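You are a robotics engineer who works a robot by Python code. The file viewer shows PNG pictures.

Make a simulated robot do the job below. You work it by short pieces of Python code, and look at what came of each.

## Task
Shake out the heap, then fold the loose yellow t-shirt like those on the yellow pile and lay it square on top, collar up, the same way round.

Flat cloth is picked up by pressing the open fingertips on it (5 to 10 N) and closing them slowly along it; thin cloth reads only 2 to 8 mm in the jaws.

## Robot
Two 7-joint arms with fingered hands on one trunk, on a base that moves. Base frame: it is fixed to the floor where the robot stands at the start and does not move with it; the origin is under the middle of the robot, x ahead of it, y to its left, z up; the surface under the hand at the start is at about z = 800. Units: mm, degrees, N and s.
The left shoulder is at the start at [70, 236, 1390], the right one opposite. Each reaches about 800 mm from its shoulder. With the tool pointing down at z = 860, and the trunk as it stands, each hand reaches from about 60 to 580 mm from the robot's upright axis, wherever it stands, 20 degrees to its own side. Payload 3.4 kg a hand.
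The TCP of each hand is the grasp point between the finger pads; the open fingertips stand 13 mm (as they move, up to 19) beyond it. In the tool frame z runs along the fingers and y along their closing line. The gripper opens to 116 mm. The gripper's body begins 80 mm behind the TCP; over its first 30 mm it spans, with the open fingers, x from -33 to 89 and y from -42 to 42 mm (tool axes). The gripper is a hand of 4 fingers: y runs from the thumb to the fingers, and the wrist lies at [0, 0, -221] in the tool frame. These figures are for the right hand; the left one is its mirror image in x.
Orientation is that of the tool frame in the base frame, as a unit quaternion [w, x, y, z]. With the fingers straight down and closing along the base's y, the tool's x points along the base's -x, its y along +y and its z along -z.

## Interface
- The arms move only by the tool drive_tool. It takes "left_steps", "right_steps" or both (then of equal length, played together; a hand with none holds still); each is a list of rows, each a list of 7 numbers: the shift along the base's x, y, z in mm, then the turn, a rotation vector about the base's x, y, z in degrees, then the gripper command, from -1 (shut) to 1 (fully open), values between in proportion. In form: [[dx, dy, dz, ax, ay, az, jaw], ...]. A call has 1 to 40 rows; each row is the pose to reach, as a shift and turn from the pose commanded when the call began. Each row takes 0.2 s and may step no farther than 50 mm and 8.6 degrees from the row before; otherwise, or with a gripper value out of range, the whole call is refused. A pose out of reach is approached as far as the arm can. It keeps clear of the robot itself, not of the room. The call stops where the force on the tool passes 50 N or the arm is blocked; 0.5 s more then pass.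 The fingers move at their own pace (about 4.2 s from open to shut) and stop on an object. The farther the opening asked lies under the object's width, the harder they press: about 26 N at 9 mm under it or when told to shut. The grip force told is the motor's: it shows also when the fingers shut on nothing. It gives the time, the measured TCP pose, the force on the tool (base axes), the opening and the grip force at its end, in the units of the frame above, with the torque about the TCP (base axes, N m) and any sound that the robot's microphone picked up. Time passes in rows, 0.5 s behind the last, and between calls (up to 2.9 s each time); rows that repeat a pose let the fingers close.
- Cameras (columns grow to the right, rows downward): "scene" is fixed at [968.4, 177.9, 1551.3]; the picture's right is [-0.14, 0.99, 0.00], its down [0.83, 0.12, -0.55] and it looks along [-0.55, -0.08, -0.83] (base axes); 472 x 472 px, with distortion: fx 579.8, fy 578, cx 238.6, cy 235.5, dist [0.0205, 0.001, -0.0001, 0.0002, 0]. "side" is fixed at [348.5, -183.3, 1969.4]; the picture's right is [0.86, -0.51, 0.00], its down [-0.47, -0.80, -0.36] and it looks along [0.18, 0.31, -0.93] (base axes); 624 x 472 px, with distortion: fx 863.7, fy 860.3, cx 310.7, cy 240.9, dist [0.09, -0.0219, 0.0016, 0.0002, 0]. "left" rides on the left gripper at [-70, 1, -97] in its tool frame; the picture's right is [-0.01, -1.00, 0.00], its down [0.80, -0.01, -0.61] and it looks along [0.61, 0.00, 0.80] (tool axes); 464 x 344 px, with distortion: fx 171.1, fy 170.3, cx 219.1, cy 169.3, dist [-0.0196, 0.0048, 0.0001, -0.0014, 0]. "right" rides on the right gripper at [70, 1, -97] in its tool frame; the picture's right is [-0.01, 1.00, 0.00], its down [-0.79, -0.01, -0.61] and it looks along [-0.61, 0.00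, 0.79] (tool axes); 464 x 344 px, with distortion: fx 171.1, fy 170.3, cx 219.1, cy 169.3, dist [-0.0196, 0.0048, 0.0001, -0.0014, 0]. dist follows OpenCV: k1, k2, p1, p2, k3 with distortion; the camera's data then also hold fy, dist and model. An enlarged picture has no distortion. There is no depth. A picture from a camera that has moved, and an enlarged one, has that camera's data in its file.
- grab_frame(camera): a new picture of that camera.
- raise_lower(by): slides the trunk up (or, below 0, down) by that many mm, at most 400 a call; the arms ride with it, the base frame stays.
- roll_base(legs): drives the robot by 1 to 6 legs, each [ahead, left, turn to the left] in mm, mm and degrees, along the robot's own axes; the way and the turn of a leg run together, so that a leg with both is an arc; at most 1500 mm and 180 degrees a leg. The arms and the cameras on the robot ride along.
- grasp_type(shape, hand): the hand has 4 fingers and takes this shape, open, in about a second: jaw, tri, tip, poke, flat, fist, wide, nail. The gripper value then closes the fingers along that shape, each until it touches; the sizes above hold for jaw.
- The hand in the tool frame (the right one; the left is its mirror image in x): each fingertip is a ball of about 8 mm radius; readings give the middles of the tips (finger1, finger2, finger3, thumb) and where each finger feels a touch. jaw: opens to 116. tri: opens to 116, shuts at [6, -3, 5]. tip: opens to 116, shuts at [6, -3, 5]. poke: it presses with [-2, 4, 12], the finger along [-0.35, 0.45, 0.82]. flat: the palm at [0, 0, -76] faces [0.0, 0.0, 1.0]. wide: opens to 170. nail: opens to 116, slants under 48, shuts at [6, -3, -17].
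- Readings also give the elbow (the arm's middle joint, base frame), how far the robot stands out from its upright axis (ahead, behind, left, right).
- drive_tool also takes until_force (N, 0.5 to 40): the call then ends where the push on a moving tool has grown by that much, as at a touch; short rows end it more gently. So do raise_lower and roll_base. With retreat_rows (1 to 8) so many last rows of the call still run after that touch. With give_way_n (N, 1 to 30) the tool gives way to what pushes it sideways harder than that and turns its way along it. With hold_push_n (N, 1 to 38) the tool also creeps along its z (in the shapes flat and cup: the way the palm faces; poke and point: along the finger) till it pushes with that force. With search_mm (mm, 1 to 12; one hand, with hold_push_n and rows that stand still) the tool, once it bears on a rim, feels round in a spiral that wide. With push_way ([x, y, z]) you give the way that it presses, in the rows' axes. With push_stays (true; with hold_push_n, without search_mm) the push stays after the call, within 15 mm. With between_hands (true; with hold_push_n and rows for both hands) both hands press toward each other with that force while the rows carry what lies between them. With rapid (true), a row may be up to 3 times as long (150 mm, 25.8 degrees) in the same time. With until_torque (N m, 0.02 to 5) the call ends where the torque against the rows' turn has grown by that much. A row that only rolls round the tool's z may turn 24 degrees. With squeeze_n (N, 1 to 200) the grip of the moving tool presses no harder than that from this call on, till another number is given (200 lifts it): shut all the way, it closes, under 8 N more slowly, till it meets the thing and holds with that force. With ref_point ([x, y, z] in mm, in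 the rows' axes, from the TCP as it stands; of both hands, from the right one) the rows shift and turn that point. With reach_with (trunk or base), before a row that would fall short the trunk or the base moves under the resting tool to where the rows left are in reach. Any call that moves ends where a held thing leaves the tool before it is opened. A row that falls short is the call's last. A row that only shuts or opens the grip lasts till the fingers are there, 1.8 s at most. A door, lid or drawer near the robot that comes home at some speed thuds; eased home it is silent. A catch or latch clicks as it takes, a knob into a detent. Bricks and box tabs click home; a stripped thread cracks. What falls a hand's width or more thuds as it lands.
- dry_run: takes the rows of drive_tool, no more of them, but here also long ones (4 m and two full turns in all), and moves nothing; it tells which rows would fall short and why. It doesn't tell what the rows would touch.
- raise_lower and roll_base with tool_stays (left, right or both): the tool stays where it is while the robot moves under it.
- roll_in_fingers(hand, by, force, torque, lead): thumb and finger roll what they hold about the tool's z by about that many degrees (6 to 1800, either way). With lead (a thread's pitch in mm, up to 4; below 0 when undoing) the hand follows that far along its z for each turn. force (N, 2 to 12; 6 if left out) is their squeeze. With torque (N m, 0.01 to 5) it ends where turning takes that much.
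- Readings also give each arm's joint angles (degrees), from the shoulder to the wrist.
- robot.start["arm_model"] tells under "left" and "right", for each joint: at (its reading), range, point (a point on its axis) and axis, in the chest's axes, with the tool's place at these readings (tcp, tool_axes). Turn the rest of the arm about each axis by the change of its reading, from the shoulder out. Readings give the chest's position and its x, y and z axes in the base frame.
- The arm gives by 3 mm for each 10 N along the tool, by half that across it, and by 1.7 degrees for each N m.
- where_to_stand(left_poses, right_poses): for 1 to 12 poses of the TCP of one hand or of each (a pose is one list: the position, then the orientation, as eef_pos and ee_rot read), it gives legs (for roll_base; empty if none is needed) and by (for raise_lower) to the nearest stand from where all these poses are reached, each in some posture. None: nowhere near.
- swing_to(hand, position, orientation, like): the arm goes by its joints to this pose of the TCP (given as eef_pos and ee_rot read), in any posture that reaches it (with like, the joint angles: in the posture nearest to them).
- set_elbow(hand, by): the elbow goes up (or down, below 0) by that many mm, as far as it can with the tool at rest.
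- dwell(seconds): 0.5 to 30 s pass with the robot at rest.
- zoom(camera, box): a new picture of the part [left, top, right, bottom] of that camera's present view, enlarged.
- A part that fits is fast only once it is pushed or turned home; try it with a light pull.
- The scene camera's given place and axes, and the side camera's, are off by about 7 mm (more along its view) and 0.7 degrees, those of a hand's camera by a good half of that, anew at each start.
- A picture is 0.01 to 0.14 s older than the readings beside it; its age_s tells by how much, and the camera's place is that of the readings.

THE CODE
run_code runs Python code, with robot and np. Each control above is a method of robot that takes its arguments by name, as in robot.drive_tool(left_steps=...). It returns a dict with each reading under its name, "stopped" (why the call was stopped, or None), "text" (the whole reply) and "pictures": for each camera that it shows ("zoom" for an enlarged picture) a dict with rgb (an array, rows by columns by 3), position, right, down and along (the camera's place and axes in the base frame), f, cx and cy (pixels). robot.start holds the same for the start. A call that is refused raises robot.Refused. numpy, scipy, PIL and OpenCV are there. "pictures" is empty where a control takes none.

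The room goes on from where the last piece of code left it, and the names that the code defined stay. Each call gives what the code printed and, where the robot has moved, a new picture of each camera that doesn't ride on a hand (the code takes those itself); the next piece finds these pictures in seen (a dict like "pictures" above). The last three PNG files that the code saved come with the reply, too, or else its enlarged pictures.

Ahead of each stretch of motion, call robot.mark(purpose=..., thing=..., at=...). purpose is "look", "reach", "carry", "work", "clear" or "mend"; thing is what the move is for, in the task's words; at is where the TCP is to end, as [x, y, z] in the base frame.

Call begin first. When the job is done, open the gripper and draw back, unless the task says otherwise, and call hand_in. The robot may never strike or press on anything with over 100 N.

Request:
begin()

```text
The code runs in /workdir/runs/start0.
time: 0.0
left_eef_pos: [423.9, 318.3, 1082.0]
left_ee_rot: [0.001, 0.0, 1.0, -0.001]
left_contact_force: [0.0, 0.0, 0.0]
left_ft_torque: [0.0, 0.0, 0.0]
left_finger_gap: 115.9
left_grasp_force: 0.1
left_shape: jaw
left_fingertips: [[-19.4, 65.6, 4.4], [18.9, 66.6, 5.0], [19.4, -65.4, 5.0], [-18.4, -66.3, 5.6]]
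left_joint angles: [14.8, 40.2, -8.7, 112.5, 46.4, -115.1, 113.0]
left_elbow: [152.0, 409.0, 1192.0]
right_eef_pos: [516.1, -99.6, 1058.5]
right_ee_rot: [-0.001, 0.0, 1.0, -0.001]
right_contact_force: [0.0, 0.0, 0.0]
right_ft_torque: [0.0, 0.0, 0.0]
right_finger_gap: 115.9
right_grasp_force: 0.1
right_shape: jaw
right_fingertips: [[18.0, 66.2, 4.5], [-19.1, 66.1, 5.1], [-20.2, -66.1, 4.6], [18.9, -65.9, 4.7]]
right_joint angles: [62.6, 24.2, -70.6, 81.2, -115.7, 92.9, 142.0]
right_elbow: [306.0, -324.0, 1278.0]
trunk travel left (down, up): [-897.0, 43.0]
robot x, y, heading: [-1.4, 0.8, 0.1]
stands out: [570.0, 260.0, 480.0, 400.0]
chest position: [3.8, 0.9, 1389.8]
chest axes: [[1.0, 0.0, -0.0027], [0.0, 1.0, -0.0007], [0.0027, 0.0007, 1.0]]
at 0 s; pictures: scene, side
```

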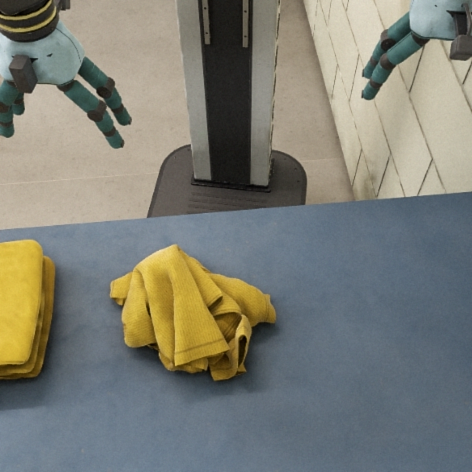

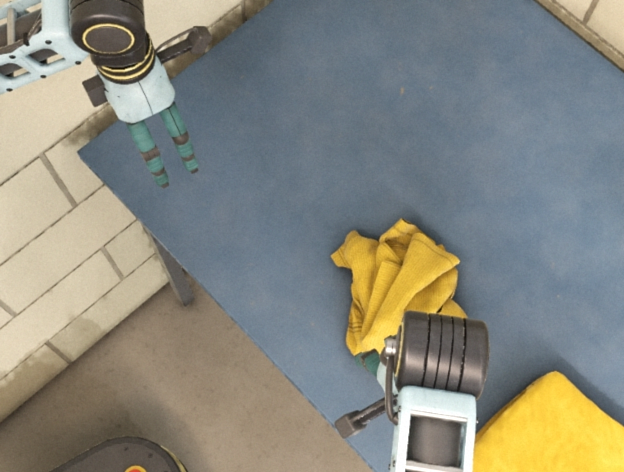

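```python
import numpy as np, cv2, json
from PIL import Image
print(robot.start.keys())
for k,v in robot.start.items():
    if k not in ('pictures','text'): print(k, v)
P={}
for c in ['scene','side','left','right']:
    r=robot.grab_frame(camera=c)
    p=r['pictures'][c]; P[c]=p
    print(c,{k:v for k,v in p.items() if k!='rgb'})
for c in ['left','right']:
    Image.fromarray(P[c]['rgb']).resize((464*2,344*2),Image.LANCZOS).save(c+'.png')
```

```text
dict_keys(['stopped', 'text', 'time', 'left_eef_pos', 'left_ee_rot', 'left_contact_force', 'left_ft_torque', 'left_finger_gap', 'left_grasp_force', 'left_shape', 'left_fingertips', 'left_joint angles', 'left_elbow', 'right_eef_pos', 'right_ee_rot', 'right_contact_force', 'right_ft_torque', 'right_finger_gap', 'right_grasp_force', 'right_shape', 'right_fingertips', 'right_joint angles', 'right_elbow', 'trunk travel left (down, up)', 'robot x, y, heading', 'stands out', 'chest position', 'chest axes', 'pictures', 'arm_model'])
stopped None
time 0.0
left_eef_pos [423.9, 318.3, 1082.0]
left_ee_rot [0.001, 0.0, 1.0, -0.001]
left_contact_force [0.0, 0.0, 0.0]
left_ft_torque [0.0, 0.0, 0.0]
left_finger_gap 115.9
left_grasp_force 0.1
left_shape jaw
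left_fingertips [[-19.4, 65.6, 4.4], [18.9, 66.6, 5.0], [19.4, -65.4, 5.0], [-18.4, -66.3, 5.6]]
left_joint angles [14.8, 40.2, -8.7, 112.5, 46.4, -115.1, 113.0]
left_elbow [152.0, 409.0, 1192.0]
right_eef_pos [516.1, -99.6, 1058.5]
right_ee_rot [-0.001, 0.0, 1.0, -0.001]
right_contact_force [0.0, 0.0, 0.0]
right_ft_torque [0.0, 0.0, 0.0]
right_finger_gap 115.9
right_grasp_force 0.1
right_shape jaw
right_fingertips [[18.0, 66.2, 4.5], [-19.1, 66.1, 5.1], [-20.2, -66.1, 4.6], [18.9, -65.9, 4.7]]
right_joint angles [62.6, 24.2, -70.6, 81.2, -115.7, 92.9, 142.0]
right_elbow [306.0, -324.0, 1278.0]
trunk travel left (down, up) [-897.0, 43.0]
robot x, y, heading [-1.4, 0.8, 0.1]
stands out [570.0, 260.0, 480.0, 400.0]
chest position [3.8, 0.9, 1389.8]
chest axes [[1.0, 0.0, -0.0027], [0.0, 1.0, -0.0007], [0.0027, 0.0007, 1.0]]
arm_model {'left': {'at': [14.84, 40.19, -8.72, 112.5, 46.41, -115.14, 112.99], 'range': [[-66.0, 170.0], [-23.0, 147.0], [-147.0, 147.0], [2.0, 144.0], [-164.0, 164.0], [-115.0, 115.0], [-172.0, 172.0]], 'point': [[66.2, 168.3, 0.4], [66.2, 235.2, 0.4], [82.4, 288.1, -60.1], [148.4, 408.4, -196.7], [244.9, 389.9, -172.6], [416.2, 316.8, -83.6], [416.6, 316.8, -138.6]], 'axis': [[0.0, -1.0, -0.0007], [0.9659, -0.0002, 0.2588], [-0.1977, -0.6458, 0.7375], [0.0185, -0.7547, -0.6558], [-0.8299, 0.3542, -0.4311], [-0.3911, -0.9203, -0.0034], [-0.0077, -0.0004, 1.0]], 'slides': [False, False, False, False, False, False, False], 'tcp': [417.9, 316.9, -305.0], 'tool_axes': [[-1.0, 0.0006, -0.0077], [0.0006, 1.0, 0.0004], [0.0077, 0.0004, -1.0]]}, 'right': {'at': [62.59, 24.23, -70.6, 81.18, -115.74, 92.89, 142.0], 'range': [[-66.0, 170.0], [-23.0, 147.0], [-147.0, 147.0], [2.0, 144.0], [-164.0, 164.0], [-115.0, 115.0], [-172.0, 172.0]], 'point': [[66.2, -170.1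, 0.2], [66.2, -237.0, 0.1], [132.7, -270.7, -34.2], [302.1, -324.5, -110.8], [382.6, -263.5, -118.0], [509.5, -101.1, -107.0], [509.7, -101.1, -162.0]], 'axis': [[0.0, -1.0, -0.0007], [-0.458, 0.0006, -0.889], [0.8106, -0.4101, -0.4179], [0.3108, -0.3035, 0.9007], [0.6147, 0.787, 0.0531], [-0.788, 0.6157, -0.0027], [0.0038, 0.0005, -1.0]], 'slides': [False, False, False, False, False, False, False], 'tcp': [510.3, -101.0, -328.5], 'tool_axes': [[-1.0, 0.0, -0.0038], [0.0, 1.0, 0.0005], [0.0038, 0.0005, -1.0]]}}
scene {'position': array([ 968.4,  177.9, 1551.3]), 'right': array([-0.1378,  0.9905,  0.    ]), 'down': array([ 0.8268,  0.115 , -0.5506]), 'along': array([-0.5453, -0.0759, -0.8348]), 'f': 579.8, 'cx': 238.6, 'cy': 235.5, 'fy': 578.0, 'dist': array([ 0.0205,  0.001 , -0.0001,  0.0002,  0.    ]), 'model': 'radial', 'age_s': 0.112}
side {'position': array([ 348.5, -183.3, 1969.4]), 'right': array([ 0.8615, -0.5078,  0.    ]), 'down': array([-0.4738, -0.8037, -0.36  ]), 'along': array([ 0.1828,  0.3101, -0.933 ]), 'f': 863.7, 'cx': 310.7, 'cy': 240.9, 'fy': 860.3, 'dist': array([ 0.09  , -0.0219,  0.0016,  0.0002,  0.    ]), 'model': 'radial', 'age_s': 0.13}
left {'position': array([ 494.3,  318.8, 1179.3]), 'right': array([ 0.0072, -1.    ,  0.002 ]), 'down': array([-0.7968, -0.0046,  0.6042]), 'along': array([-0.6041, -0.0059, -0.7968]), 'f': 171.1, 'cx': 219.1, 'cy': 169.3, 'fy': 170.3, 'dist': array([-0.0196,  0.0048,  0.0001, -0.0014,  0.    ]), 'model': 'radial', 'age_s': 0.128}
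right {'position': array([ 446.4,  -98.3, 1155.4]), 'right': array([ 0.0102,  1.    , -0.0018]), 'down': array([ 0.7953, -0.007 ,  0.6061]), 'along': array([ 0.606 , -0.0076, -0.7954]), 'f': 171.1, 'cx': 219.1, 'cy': 169.3, 'fy': 170.3, 'dist': array([-0.0196,  0.0048,  0.0001, -0.0014,  0.    ]), 'model': 'radial', 'age_s': 0.111}
at 0 s; pictures: left.png, right.png
```

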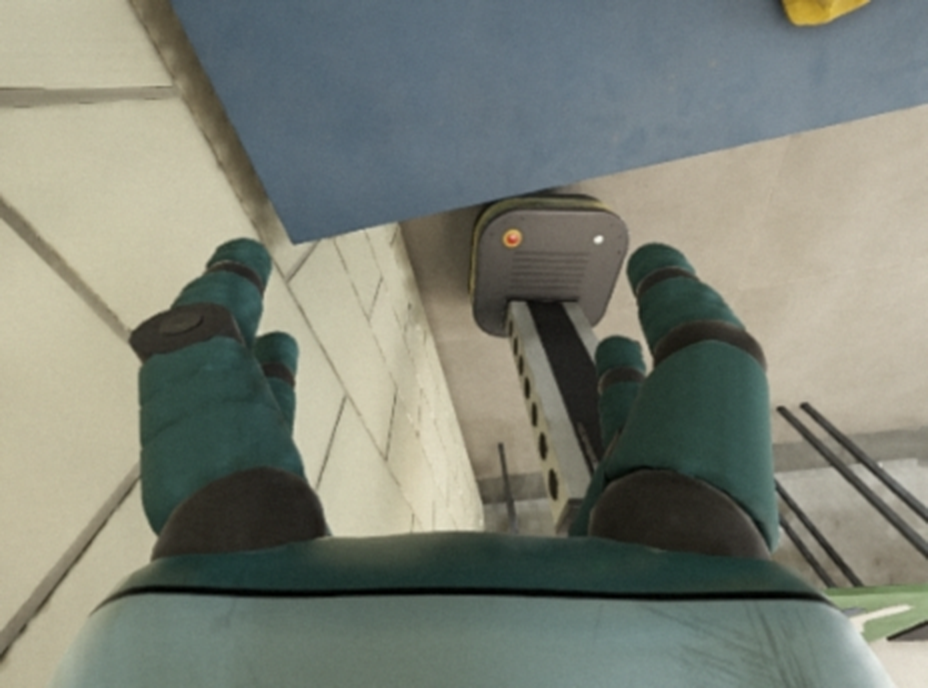

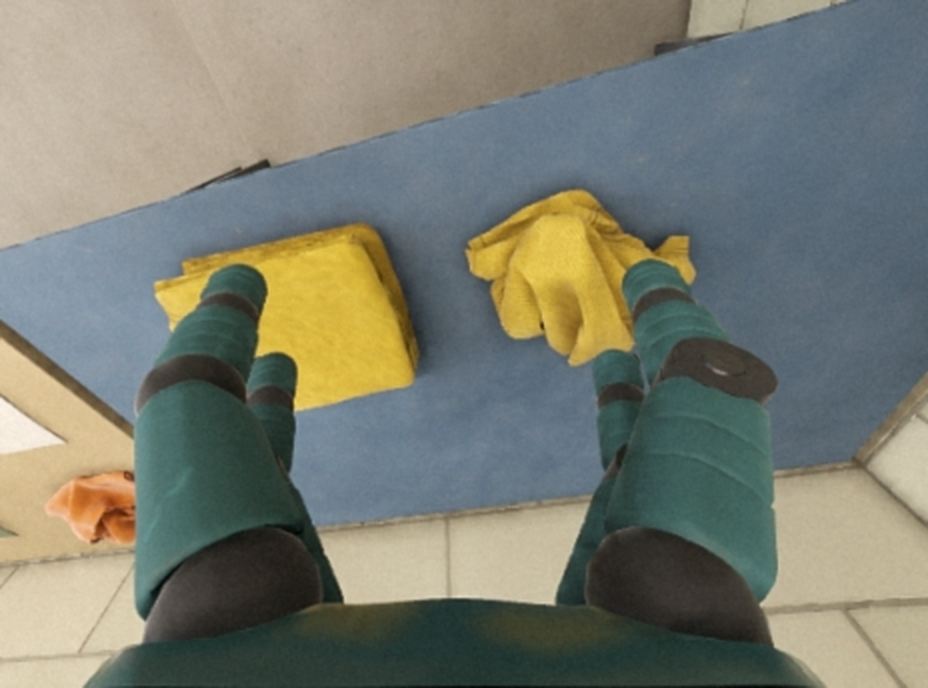

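```python
def proj(p,X):
    X=np.asarray(X,float); d=X-p['position']
    x=d@p['right']; y=d@p['down']; z=d@p['along']
    x=x/z;y=y/z
    if 'dist' in p and p['dist'] is not None:
        k1,k2,p1,p2,k3=p['dist']; r2=x*x+y*y
        rad=1+k1*r2+k2*r2*r2+k3*r2**3
        x,y=x*rad+2*p1*x*y+p2*(r2+2*x*x), y*rad+p1*(r2+2*y*y)+2*p2*x*y
    u=p['f']*x+p['cx']; v=p.get('fy',p['f'])*y+p['cy']
    u=np.where(z>0,u,-1e4)
    return np.stack([u,v],-1)
def ray(p,u,v):
    x=(u-p['cx'])/p['f']; y=(v-p['cy'])/p.get('fy',p['f'])
    if 'dist' in p and p['dist'] is not None:
        x,y=cv2.undistortPoints(np.array([[[x,y]]],float),np.eye(3),np.array(p['dist'],float))[0,0]
    d=p['right']*x+p['down']*y+p['along']; return d/np.linalg.norm(d)
def onz(p,u,v,z=800):
    d=ray(p,u,v); return p['position']+d*(z-p['position'][2])/d[2]
def tri(obs):
    A=np.zeros((3,3));b=np.zeros(3)
    for p,u,v in obs:
        d=ray(p,u,v);M=np.eye(3)-np.outer(d,d);A+=M;b+=M@p['position']
    X=np.linalg.solve(A,b)
    return X,[np.linalg.norm(np.cross(X-p['position'],ray(p,u,v))) for p,u,v in obs]
def ortho(p,z=800,xr=(150,1150),yr=(-650,750),s=0.7,grid=100):
    # image up = +x, image left = +y
    H=int((xr[1]-xr[0])*s);W=int((yr[1]-yr[0])*s)
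    xs=xr[1]-np.arange(H)/s; ys=yr[1]-np.arange(W)/s
    X=np.stack([np.repeat(xs[:,None],W,1),np.repeat(ys[None],H,0),np.full((H,W),z)],-1)
    uv=proj(p,X).astype(np.float32)
    im=cv2.remap(p['rgb'],uv[...,0],uv[...,1],cv2.INTER_CUBIC)
    if grid:
        ov=im.copy()
        for x in range(int(np.ceil(xr[0]/grid))*grid,int(xr[1]),grid):
            r=int(round((xr[1]-x)*s));cv2.line(ov,(0,r),(W,r),(255,255,255),1)
        for y in range(int(np.ceil(yr[0]/grid))*grid,int(yr[1]),grid):
            c=int(round((yr[1]-y)*s));cv2.line(ov,(c,0),(c,H),(255,255,255),1)
        im=cv2.addWeighted(ov,0.3,im,0.7,0)
        for x in range(int(np.ceil(xr[0]/grid))*grid,int(xr[1]),grid):
            r=int(round((xr[1]-x)*s));cv2.putText(im,str(x),(2,r-2),0,0.4,(255,0,0),1)
        for y in range(int(np.ceil(yr[0]/grid))*grid,int(yr[1]),grid):
            c=int(round((yr[1]-y)*s));cv2.putText(im,str(y),(c+2,12),0,0.4,(255,0,0),1)
    return im
def save(n,im): Image.fromarray(im).save(n+'.png')
for c in ['scene','side','right']:
    save('o_'+c,ortho(P[c],xr=(100,1300),yr=(-800,800),s=0.65))
```

```text
at 0 s; pictures: o_scene.png, o_side.png, o_right.png
```

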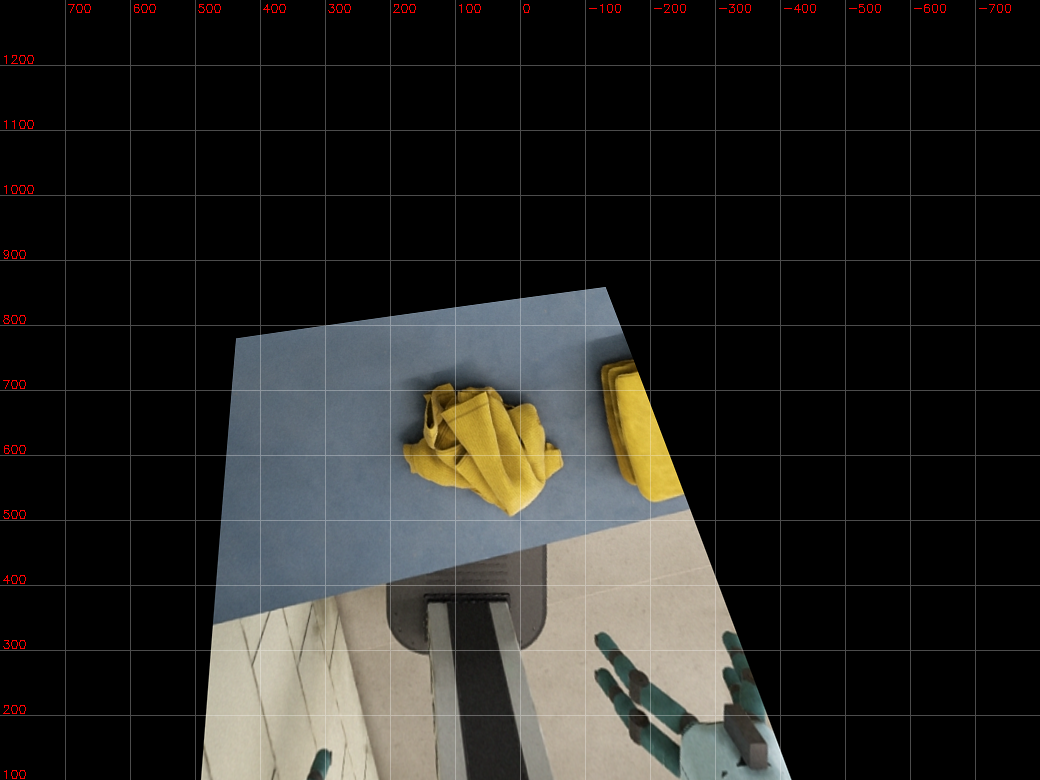

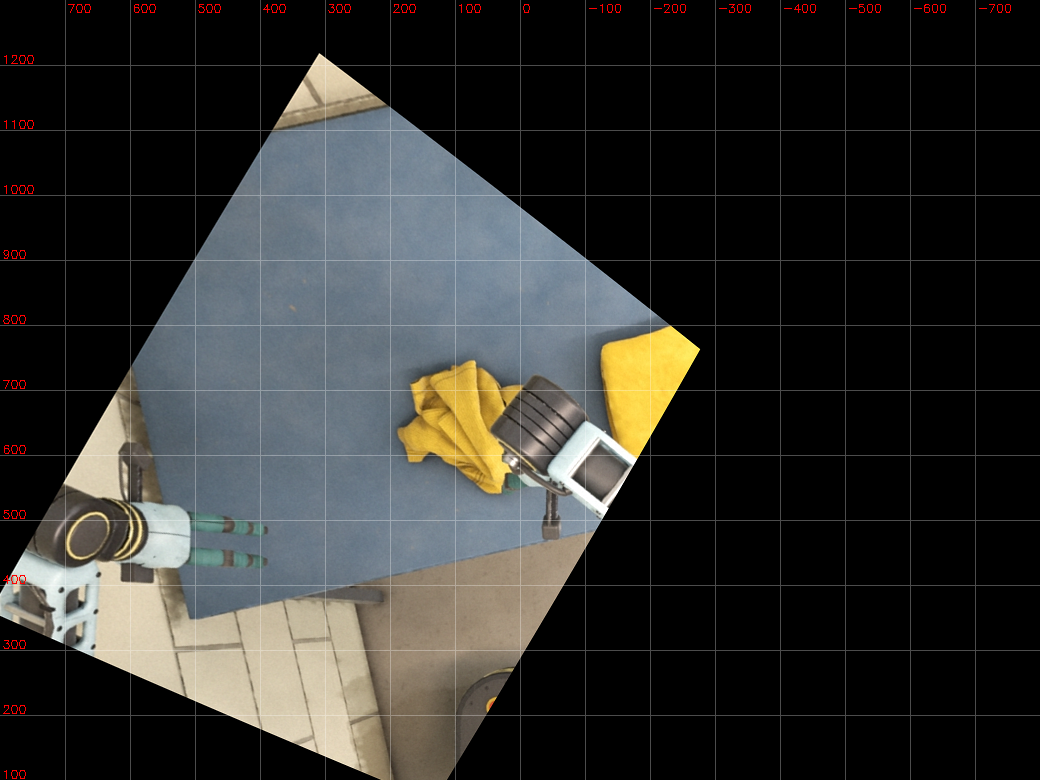

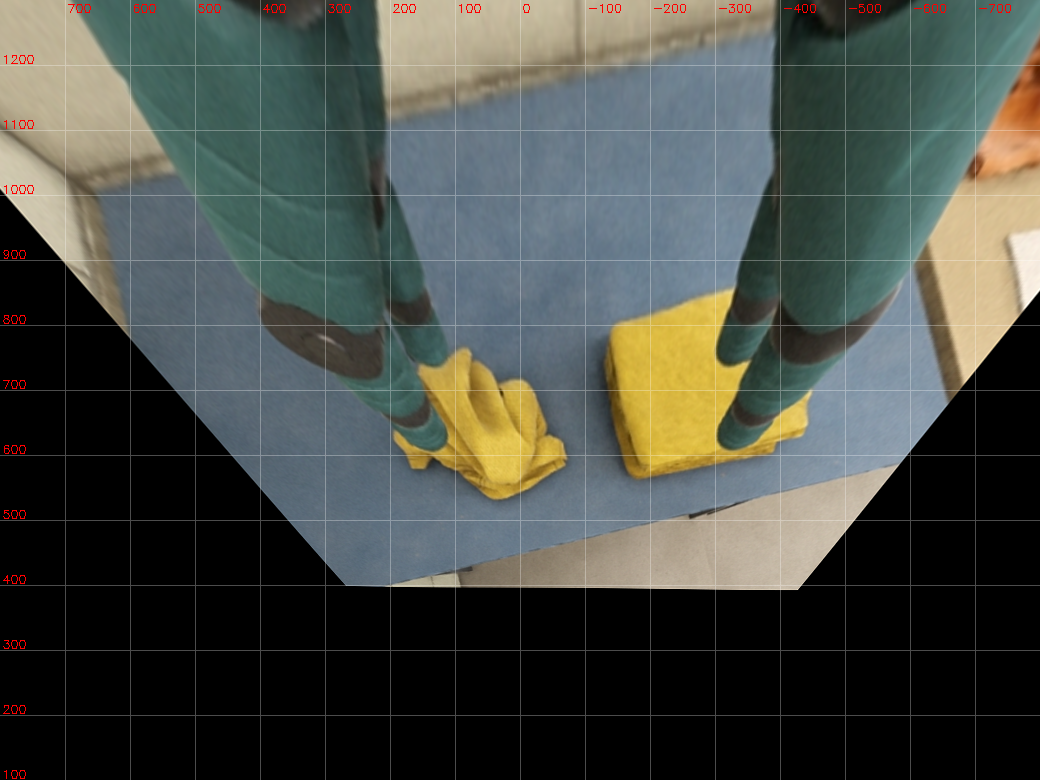

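```python
def Z(cam,box,name=None):
    r=robot.zoom(camera=cam,box=list(box)); p=r['pictures']['zoom']
    if name: save(name,p['rgb'])
    return p
z1=Z('scene',[95,215,295,415],'z1'); z2=Z('side',[310,200,490,380],'z2'); z3=Z('right',[60,90,230,220],'z3')
print(z1['rgb'].shape,z3['rgb'].shape,{k:v for k,v in z1.items() if k!='rgb'})
```

```text
(472, 472, 3) (348, 464, 3) {'position': array([ 968.4,  177.9, 1551.3]), 'right': array([-0.1378,  0.9905,  0.    ]), 'down': array([ 0.8268,  0.115 , -0.5506]), 'along': array([-0.5453, -0.0759, -0.8348]), 'f': 1366.6, 'cx': 338.4, 'cy': 48.4, 'age_s': 0.112}
at 0 s; pictures: z1.png, z2.png, z3.png
```

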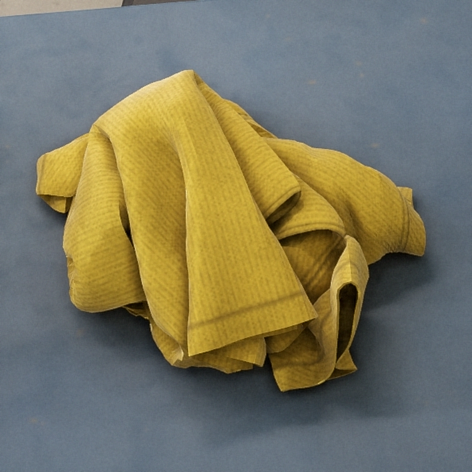

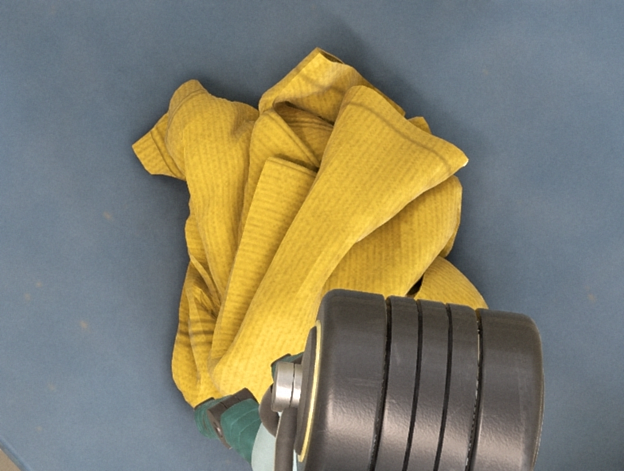

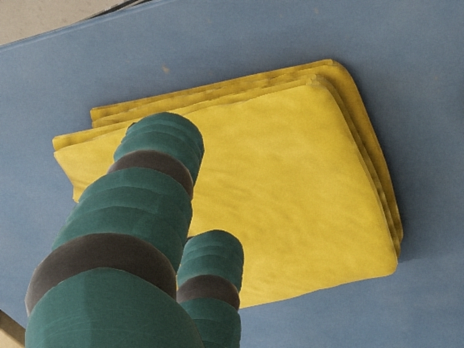

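```python
def mosaic(cam,box,n=2,name='m'):
    l,t,r,b=box; rows=[]
    for i in range(n):
        row=[]
        for j in range(n):
            p=Z(cam,[l+(r-l)*j/n,t+(b-t)*i/n,l+(r-l)*(j+1)/n,t+(b-t)*(i+1)/n]); row.append(p['rgb'])
        rows.append(np.hstack(row))
    im=np.vstack(rows); save(name,im); return im
mosaic('scene',[100,220,290,410],2,'m1')
mosaic('scene',[0,225,170,395],2,'m2')
mosaic('right',[60,95,220,214],2,'m3');
```

```text
at 0 s; pictures: m1.png, m2.png, m3.png
```

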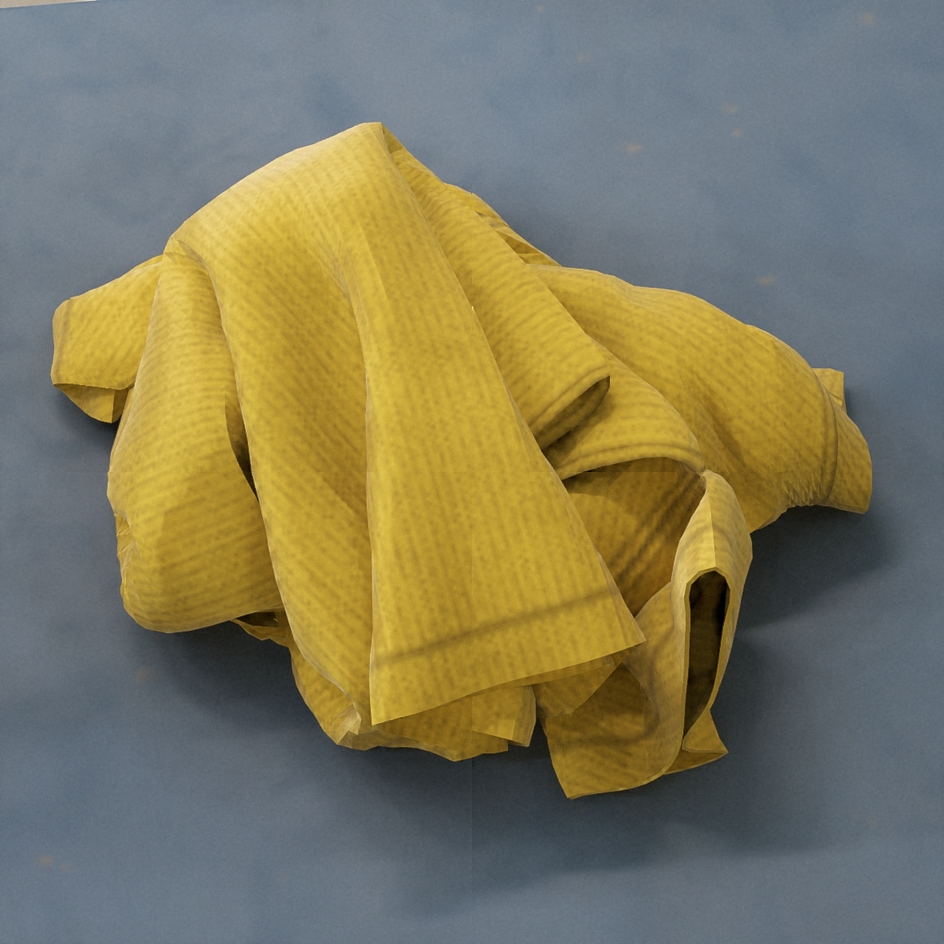

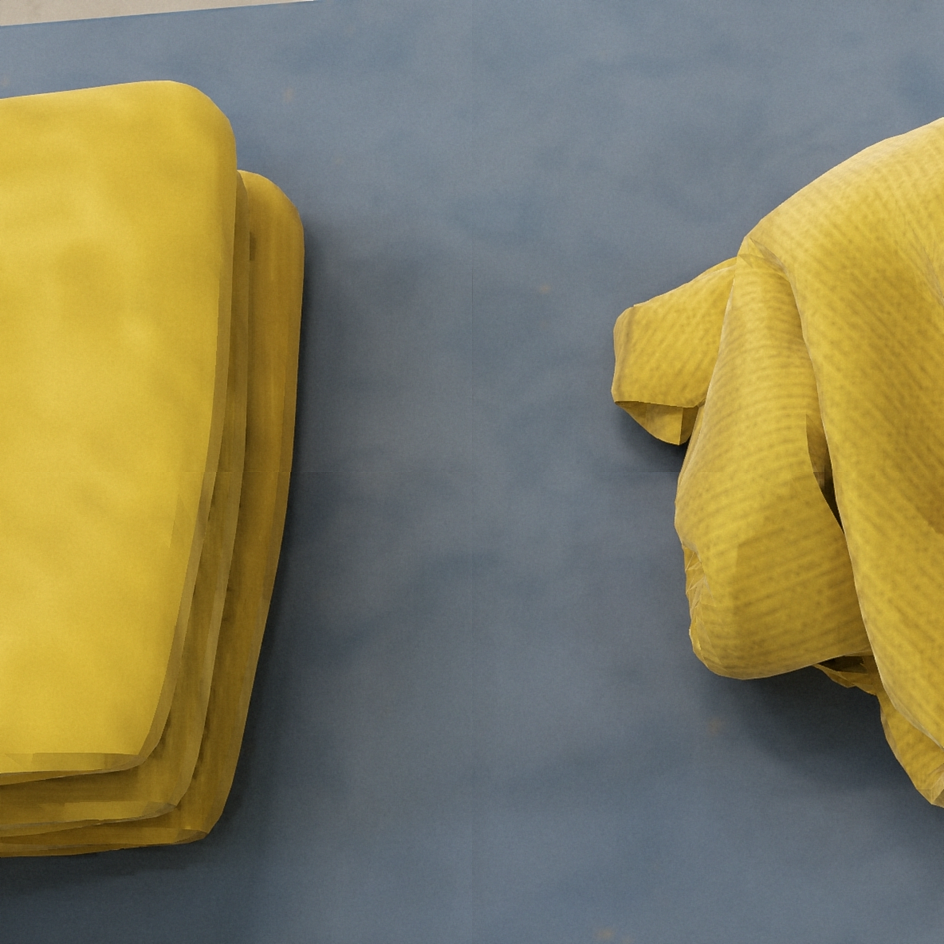

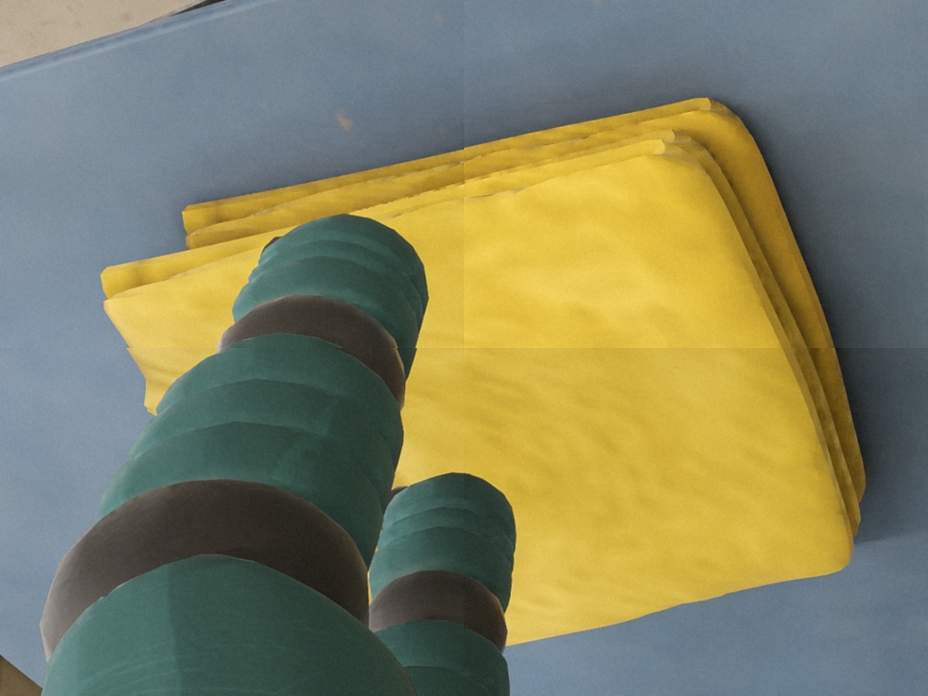

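```python
np.set_printoptions(precision=1,suppress=True)
print('corner',tri([(P['side'],78,152),(P['left'],294/2,244/2)]))
for c,pts in dict(scene=[(0,230),(472,192)],side=[(78,152),(372,470),(272,0),(541,0),(624,70)],left=[(147,122),(464,52),(86,0)],right=[(0,125),(425,0),(428,229),(165,263),(0,160),(66,218)]).items():
    for u,v in pts: print(c,(u,v),onz(P[c],u,v))
print('leg foot',onz(P['side'],186,303,0),onz(P['right'],329,24,0),onz(P['right'],133,81,0))
print('wall foot',onz(P['side'],0,425,0),onz(P['side'],170,283,0),onz(P['scene'],353,198,0),onz(P['scene'],300,0,0),onz(P['left'],201,111,0),onz(P['left'],241,255,0))
a=Z('scene',[230,280,290,340]); b=Z('scene',[100,260,160,320]); 
save('a',np.hstack([a['rgb'],b['rgb']]))
mosaic('side',[320,210,480,380],2,'m2')
mosaic('right',[225,85,360,186],2,'m3');
```

```text
corner (array([352.5, 476.8, 834.5]), [np.float64(8.604572102921503), np.float64(8.604572102921416)])
scene (0, 230) [ 518.7 -259.8  800. ]
scene (472, 192) [341.1 474.  800. ]
side (78, 152) [349.7 506.6 800. ]
side (372, 470) [ 483.1 -112.8  800. ]
side (272, 0) [736.6 598.2 800. ]
side (541, 0) [1107.7  376.5  800. ]
side (624, 70) [1140.4  204.7  800. ]
left (147, 122) [343.1 482.9 800. ]
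left (464, 52) [ 484.4 -138.5  800. ]
left (86, 0) [547.1 530.8 800. ]
right (0, 125) [ 588.9 -584.6  800. ]
right (425, 0) [398.6 211.9 800. ]
right (428, 229) [1000.   662.2  800. ]
right (165, 263) [1253.5 -352.9  800. ]
right (0, 160) [ 682.2 -659.6  800. ]
right (66, 218) [ 921.4 -623.   800. ]
leg foot [399.1 485.    0. ] [377.7 473.1   0. ] [ 639.  -628.9   -0. ]
wall foot [-85.4 443.1   0. ] [389.4 548.9   0. ] [-246.9  395.1    0. ] [-1303.9   131.9     0. ] [105.1 438.    0. ] [-1923.   -11.     0.]
at 0 s; pictures: a.png, m2.png, m3.png
```

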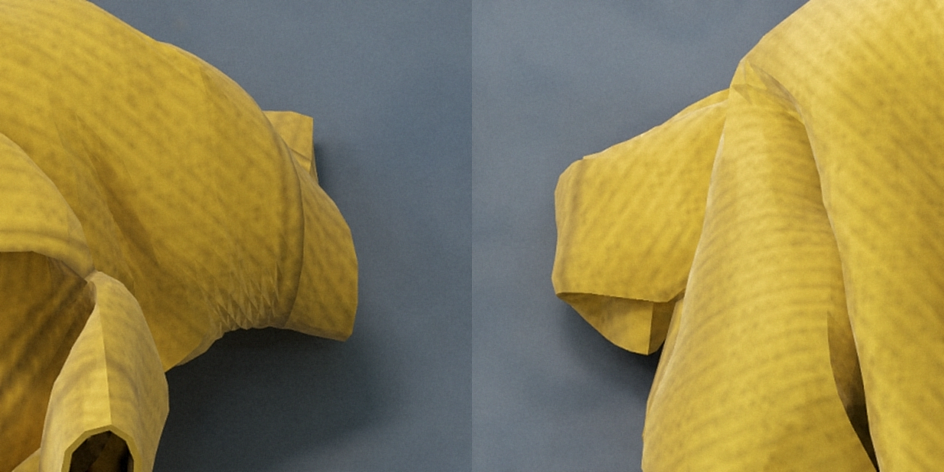

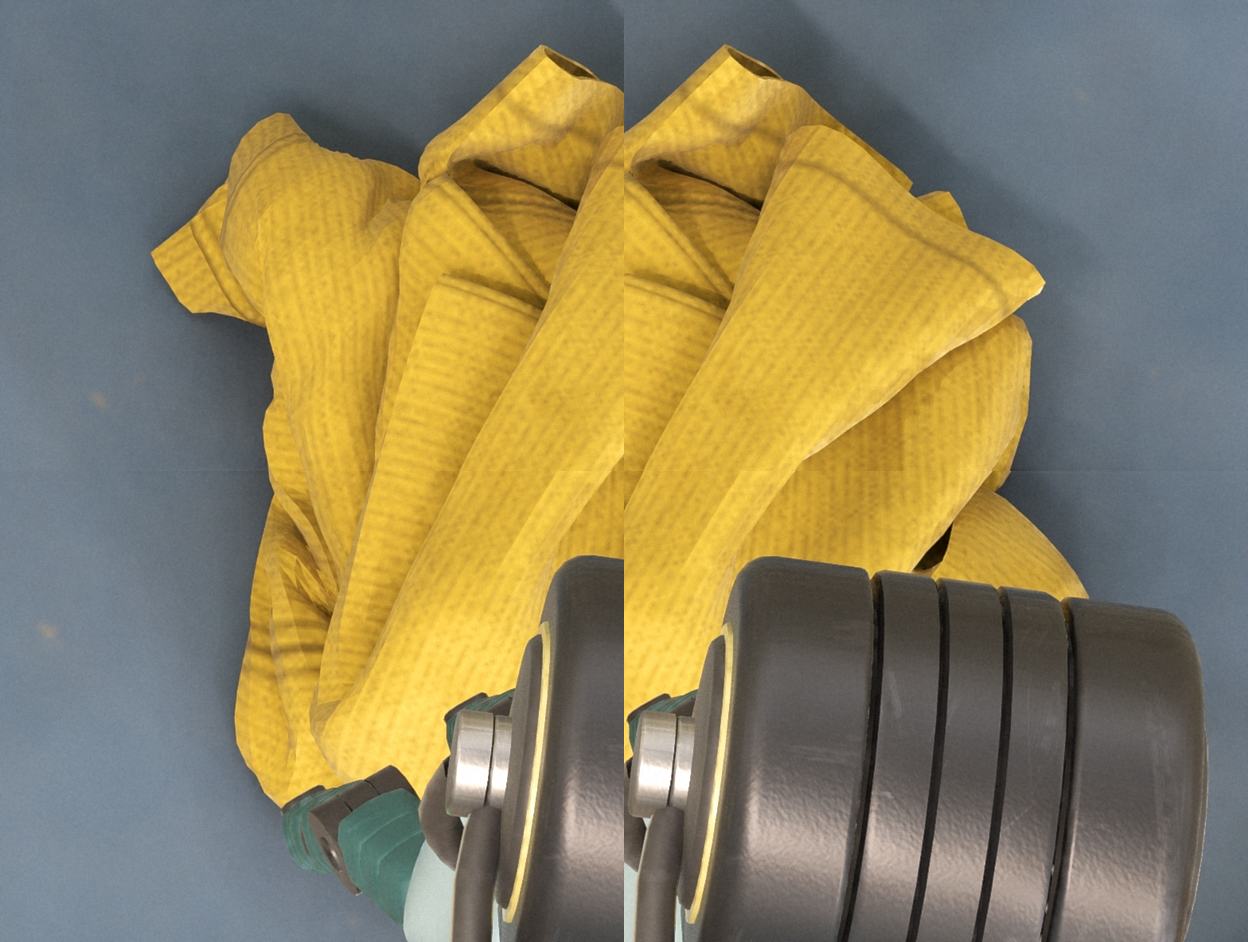

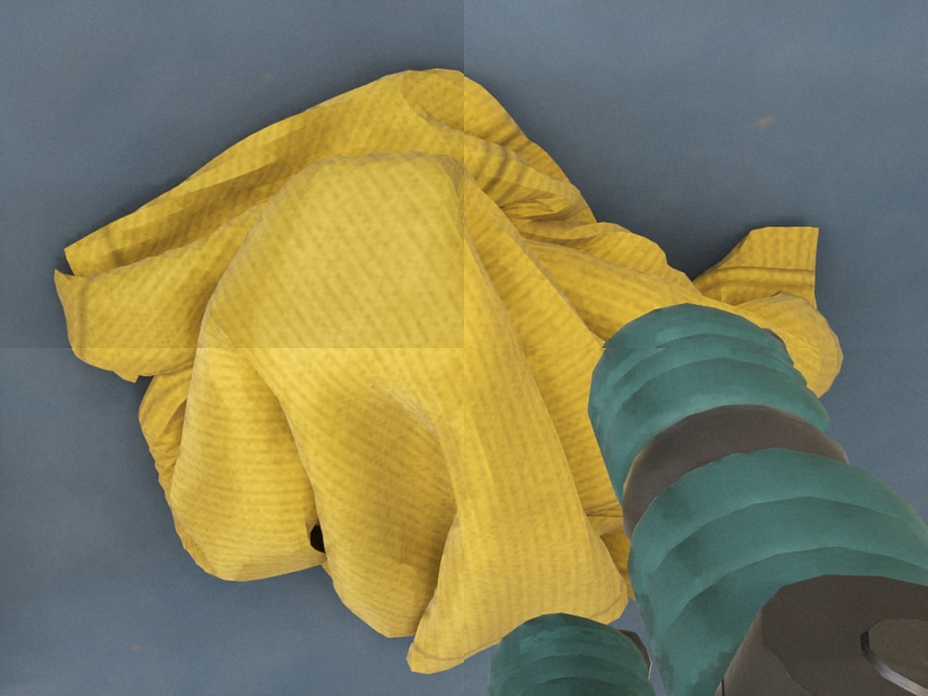

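```python
SZ={'scene':(472,472),'side':(624,472),'left':(464,344),'right':(464,344)}
def hires(cam,box=None,k=3,name=None):
    W,H=SZ[cam]
    if box is None: box=[0,0,W,H]
    l,t,r,b=box; tw,th=W/k,H/k
    nx=max(1,int(np.ceil((r-l)/(tw*0.94)))); ny=max(1,int(np.ceil((b-t)/(th*0.94))))
    tiles=[]
    for i in range(ny):
        for j in range(nx):
            cx=l+(j+.5)*(r-l)/nx; cy=t+(i+.5)*(b-t)/ny
            cx=min(max(cx,tw/2),W-tw/2); cy=min(max(cy,th/2),H-th/2)
            tiles.append(Z(cam,[cx-tw/2,cy-th/2,cx+tw/2,cy+th/2]))
    p0=P[cam]; q={kk:tiles[0][kk] for kk in ('position','right','down','along')}
    q['f']=p0['f']*k; q['cx']=(p0['cx']-l)*k; q['cy']=(p0['cy']-t)*k
    w,h=int((r-l)*k),int((b-t)*k); uu,vv=np.meshgrid(np.arange(w),np.arange(h))
    x=(uu-q['cx'])/q['f']; y=(vv-q['cy'])/q['f']
    acc=np.zeros((h,w,3));ws=np.zeros((h,w))
    for T in tiles:
        mu=(x*T['f']+T['cx']).astype(np.float32); mv=(y*T.get('fy',T['f'])+T['cy']).astype(np.float32)
        th_,tw_=T['rgb'].shape[:2]
        wt=np.clip(np.minimum(np.minimum(mu,tw_-1-mu),np.minimum(mv,th_-1-mv)),0,20)
        acc+=cv2.remap(T['rgb'],mu,mv,cv2.INTER_CUBIC)*wt[...,None]; ws+=wt
    q['rgb']=(acc/np.maximum(ws,1e-6)[...,None]).clip(0,255).astype(np.uint8)
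    if name: save(name,q['rgb'])
    return q
hs=hires('scene',[0,200,300,420],4,'hs'); hd=hires('side',[310,200,624,472],4,'hd'); hr=hires('right',[60,80,360,220],4,'hr')
```

```text
at 0 s; pictures: hs.png, hd.png, hr.png
```

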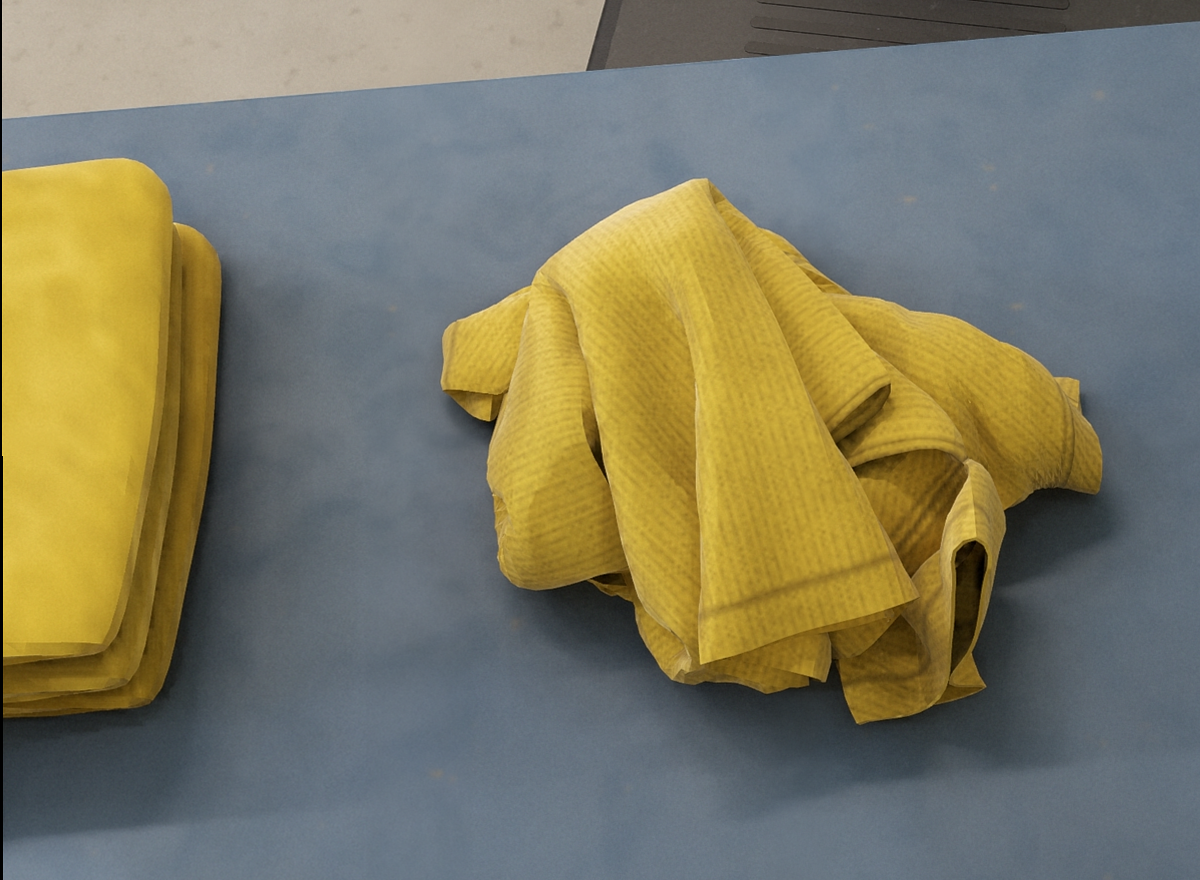

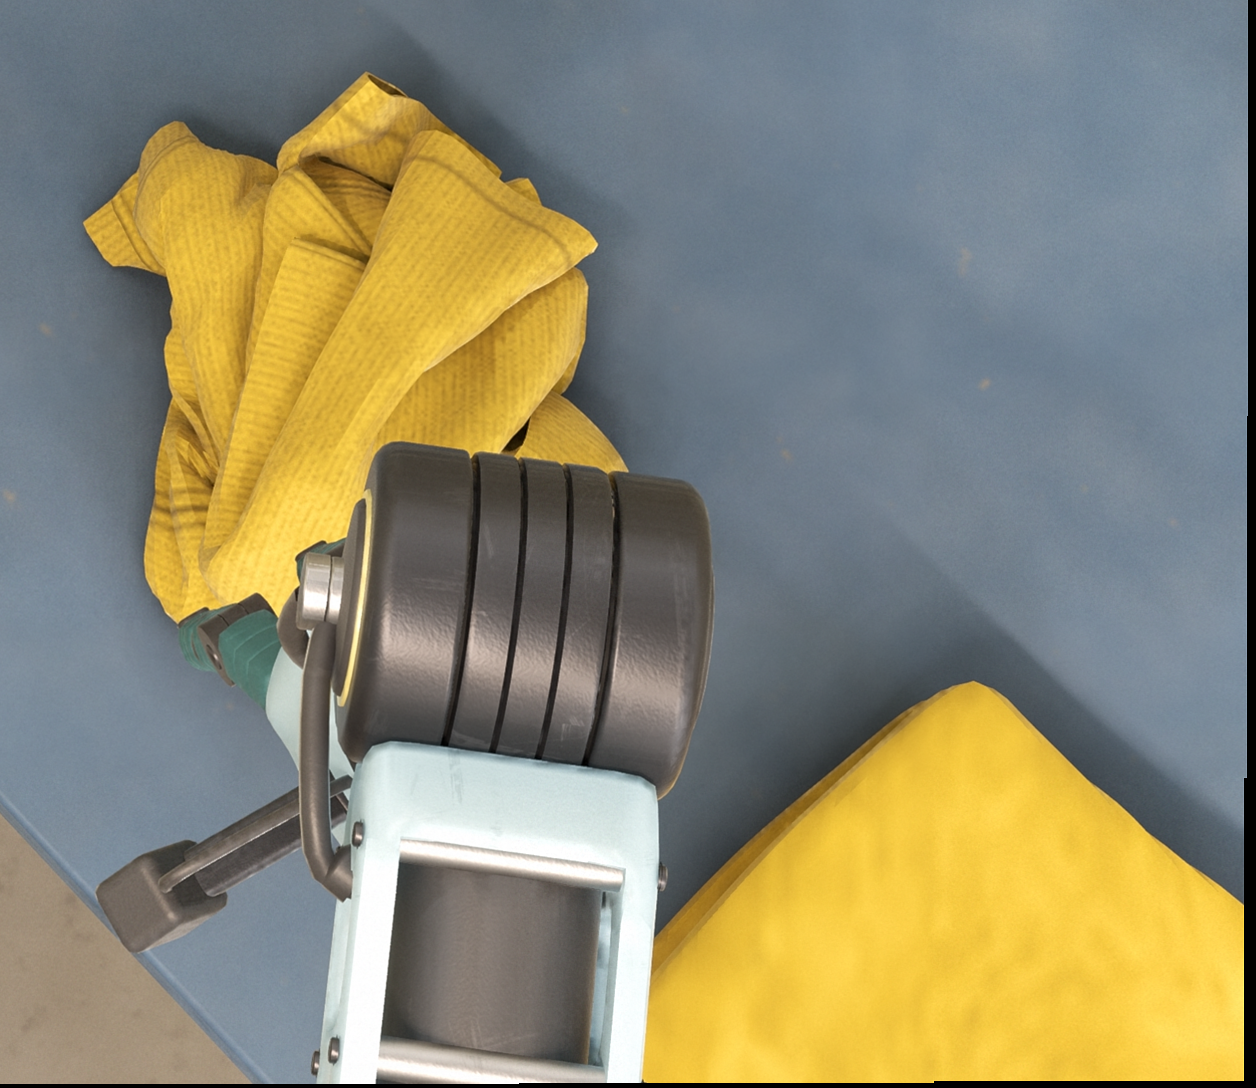

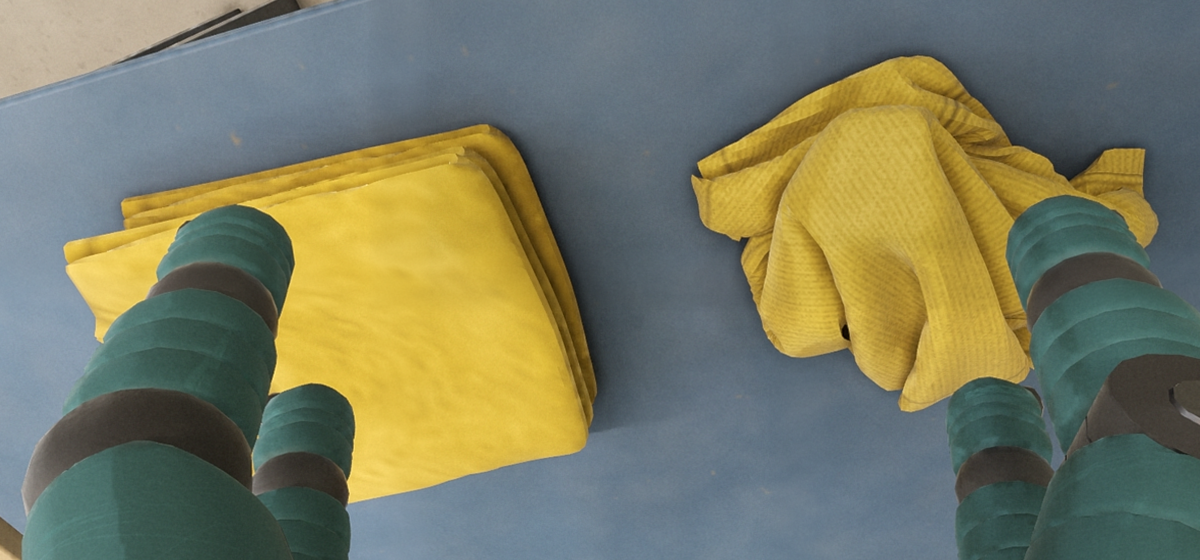

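```python
for n,p,pts in [('s',hs,[(1098,96),(908,200),(1016,306),(993,187),(989,168),(437,774),(515,624),(391,309),(211,169)]),('d',hd,[(45,329),(10,497),(985,384),(785,455),(963,262),(230,707)]),('r',hr,[(1112,87),(466,51),(236,139),(765,491),(714,472),(762,80)])]:
    for q in pts: print(n,q,onz(p,*q))
print('A',tri([(hs,701,663),(hd,597,245),(hr,902,409)]))
print('B',tri([(hs,918,596),(hd,420,132),(hr,1030,368)]))
print('+y tip',tri([(hs,1079,379),(hd,84,222),(hr,1145,149)]))
print('-y tip',tri([(hs,446,326),(hr,692,176)]))
print('ridge',tri([(hs,706,180),(hd,205,560),(hr,925,110)]))
print('pile far-left top',tri([(hs,108,645),(hd,972,684),(hr,582,449)]))
print('pile near-left top',tri([(hs,140,163),(hr,470,166)]))
for q in [(66,266),(470,166),(582,449),(350,502),(95,337)]: print(onz(hr,*q,z=850))
```

```text
s (1098, 96) [448.4 162.5 800. ]
s (908, 200) [506.4  95.7 800. ]
s (1016, 306) [546.6 142.3 800. ]
s (993, 187) [496.1 127.1 800. ]
s (989, 168) [487.7 124.4 800. ]
s (437, 774) [747.7 -24.7 800. ]
s (515, 624) [693.5 -11.8 800. ]
s (391, 309) [579.8 -86.9 800. ]
s (211, 169) [ 529.4 -172.3  800. ]
d (45, 329) [558.5 143.3 800. ]
d (10, 497) [516.3  96.4 800. ]
d (985, 384) [834.7 -43.3 800. ]
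d (785, 455) [758.7 -28.7 800. ]
d (963, 262) [855.2  -2.2 800. ]
d (230, 707) [543.4  -5.7 800. ]
r (1112, 87) [549.  138.4 800. ]
r (466, 51) [ 529.  -182.8  800. ]
r (236, 139) [ 571.1 -310.8  800. ]
r (765, 491) [847.   -4.4 800. ]
r (714, 472) [825.7 -44.7 800. ]
r (762, 80) [543.9 -37.3 800. ]
A (array([721.6,  59.2, 852. ]), [np.float64(5.471008867011778), np.float64(6.2257908712424435), np.float64(4.0335009046672115)])
B (array([691. , 124.2, 853.4]), [np.float64(5.310051717850862), np.float64(6.755214046355835), np.float64(4.641428556684348)])
+y tip (array([582.4, 167.1, 809.1]), [np.float64(3.9545360894566826), np.float64(6.9747144067727564), np.float64(5.472924380732303)])
-y tip (array([589. , -66.8, 806.8]), [np.float64(4.364582195249647), np.float64(4.364582195249653)])
ridge (array([546.1,  28.8, 857.2]), [np.float64(2.8123293710339388), np.float64(6.871105566964075), np.float64(6.015990452551549)])
pile far-left top (array([ 742. , -129.4,  858.3]), [np.float64(8.005023275144737), np.float64(3.9979242882736012), np.float64(5.481532945766979)])
pile near-left top (array([ 563.8, -173.5,  856.9]), [np.float64(1.783664881791745), np.float64(1.7836648817919114)])
[ 618.  -391.6  850. ]
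[ 567.2 -177.1  850. ]
[ 750.9 -136.   850. ]
[ 799.3 -294.2  850. ]
[ 662.5 -398.7  850. ]
at 0 s; pictures: none, as the robot has not moved
```

```python
from scipy.spatial.transform import Rotation as R, Slerp
from scipy.optimize import least_squares
TH=np.radians(13.0); RT=R.from_euler('z',TH); MT=RT.as_matrix()
def T2B(p): return MT@np.asarray(p,float)
def B2T(p): return MT.T@np.asarray(p,float)
def q2R(q): return R.from_quat([q[1],q[2],q[3],q[0]])
def R2q(r): x=r.as_quat(); return [float(x[3]),float(x[0]),float(x[1]),float(x[2])]
AM=robot.start['arm_model']
def fk(hand,q,chest=None):
    m=AM[hand]; Rm=np.eye(3); t=np.zeros(3); pts=[]
    for i in range(7):
        a=np.array(m['axis'][i]);a=a/np.linalg.norm(a);p=np.array(m['point'][i])
        pts.append(Rm@p+t)
        Ri=R.from_rotvec(a*np.radians(q[i]-m['at'][i])).as_matrix()
        t=Rm@(p-Ri@p)+t; Rm=Rm@Ri
    pos=Rm@np.array(m['tcp'])+t; rot=Rm@np.array(m['tool_axes']).T; pts=np.array(pts)
    if chest is not None:
        c,A=chest; pos=A@pos+c; rot=A@rot; pts=pts@A.T+c
    return pos,rot,pts
S=robot.start
def chest(S): return np.array(S['chest position']),np.array(S['chest axes']).T
for h in ['left','right']:
    print(fk(h,S[h+'_joint angles'],chest(S)))
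r=robot.dry_run(right_steps=[[50,100,-150,0,0,0,1]])
print(r)
```

```text
(array([ 420.9,  317.7, 1083.3]), array([[-1.,  0.,  0.],
       [ 0.,  1., -0.],
       [-0., -0., -1.]]), array([[  70. ,  169.2, 1389.9],
       [  70. ,  236.1, 1389.9],
       [  86. ,  289. , 1329.3],
       [ 151.5,  409.2, 1192.4],
       [ 248.1,  390.8, 1216.2],
       [ 419.7,  317.8, 1304.7],
       [ 420. ,  317.7, 1249.7]]))
(array([ 513. ,  -99.9, 1060.1]), array([[-1., -0.,  0.],
       [-0.,  1.,  0.],
       [-0.,  0., -1.]]), array([[  70. , -169.2, 1389.9],
       [  70. , -236.1, 1389.9],
       [ 136.4, -269.8, 1355.4],
       [ 305.7, -323.5, 1278.4],
       [ 386.1, -262.5, 1271. ],
       [ 512.9, -100. , 1281.7],
       [ 512.9, -100. , 1226.7]]))
{'stopped': None, 'text': 'right hand would fall short: row 1 (row 1: the arm is stretched; short by 34.0 mm and 0.0 degrees; the last pose is in reach with the trunk moved by -100.0 mm; with reach_with the robot looks for a place from which the rows are in reach)\nright fingertips at the last pose, as now bent (base frame): [[546.0, 66.0, 904.0], [584.0, 66.0, 904.0], [584.0, -66.0, 904.0], [546.0, -66.0, 904.0]]', 'right hand would fall short': 'row 1 (row 1: the arm is stretched; short by 34.0 mm and 0.0 degrees; the last pose is in reach with the trunk moved by -100.0 mm; with reach_with the robot looks for a place from which the rows are in reach)', 'right fingertips at the last pose, as now bent (base frame)': [[546.0, 66.0, 904.0], [584.0, 66.0, 904.0], [584.0, -66.0, 904.0], [546.0, -66.0, 904.0]], 'pictures': {}}
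at 0 s; pictures: scene, side
```

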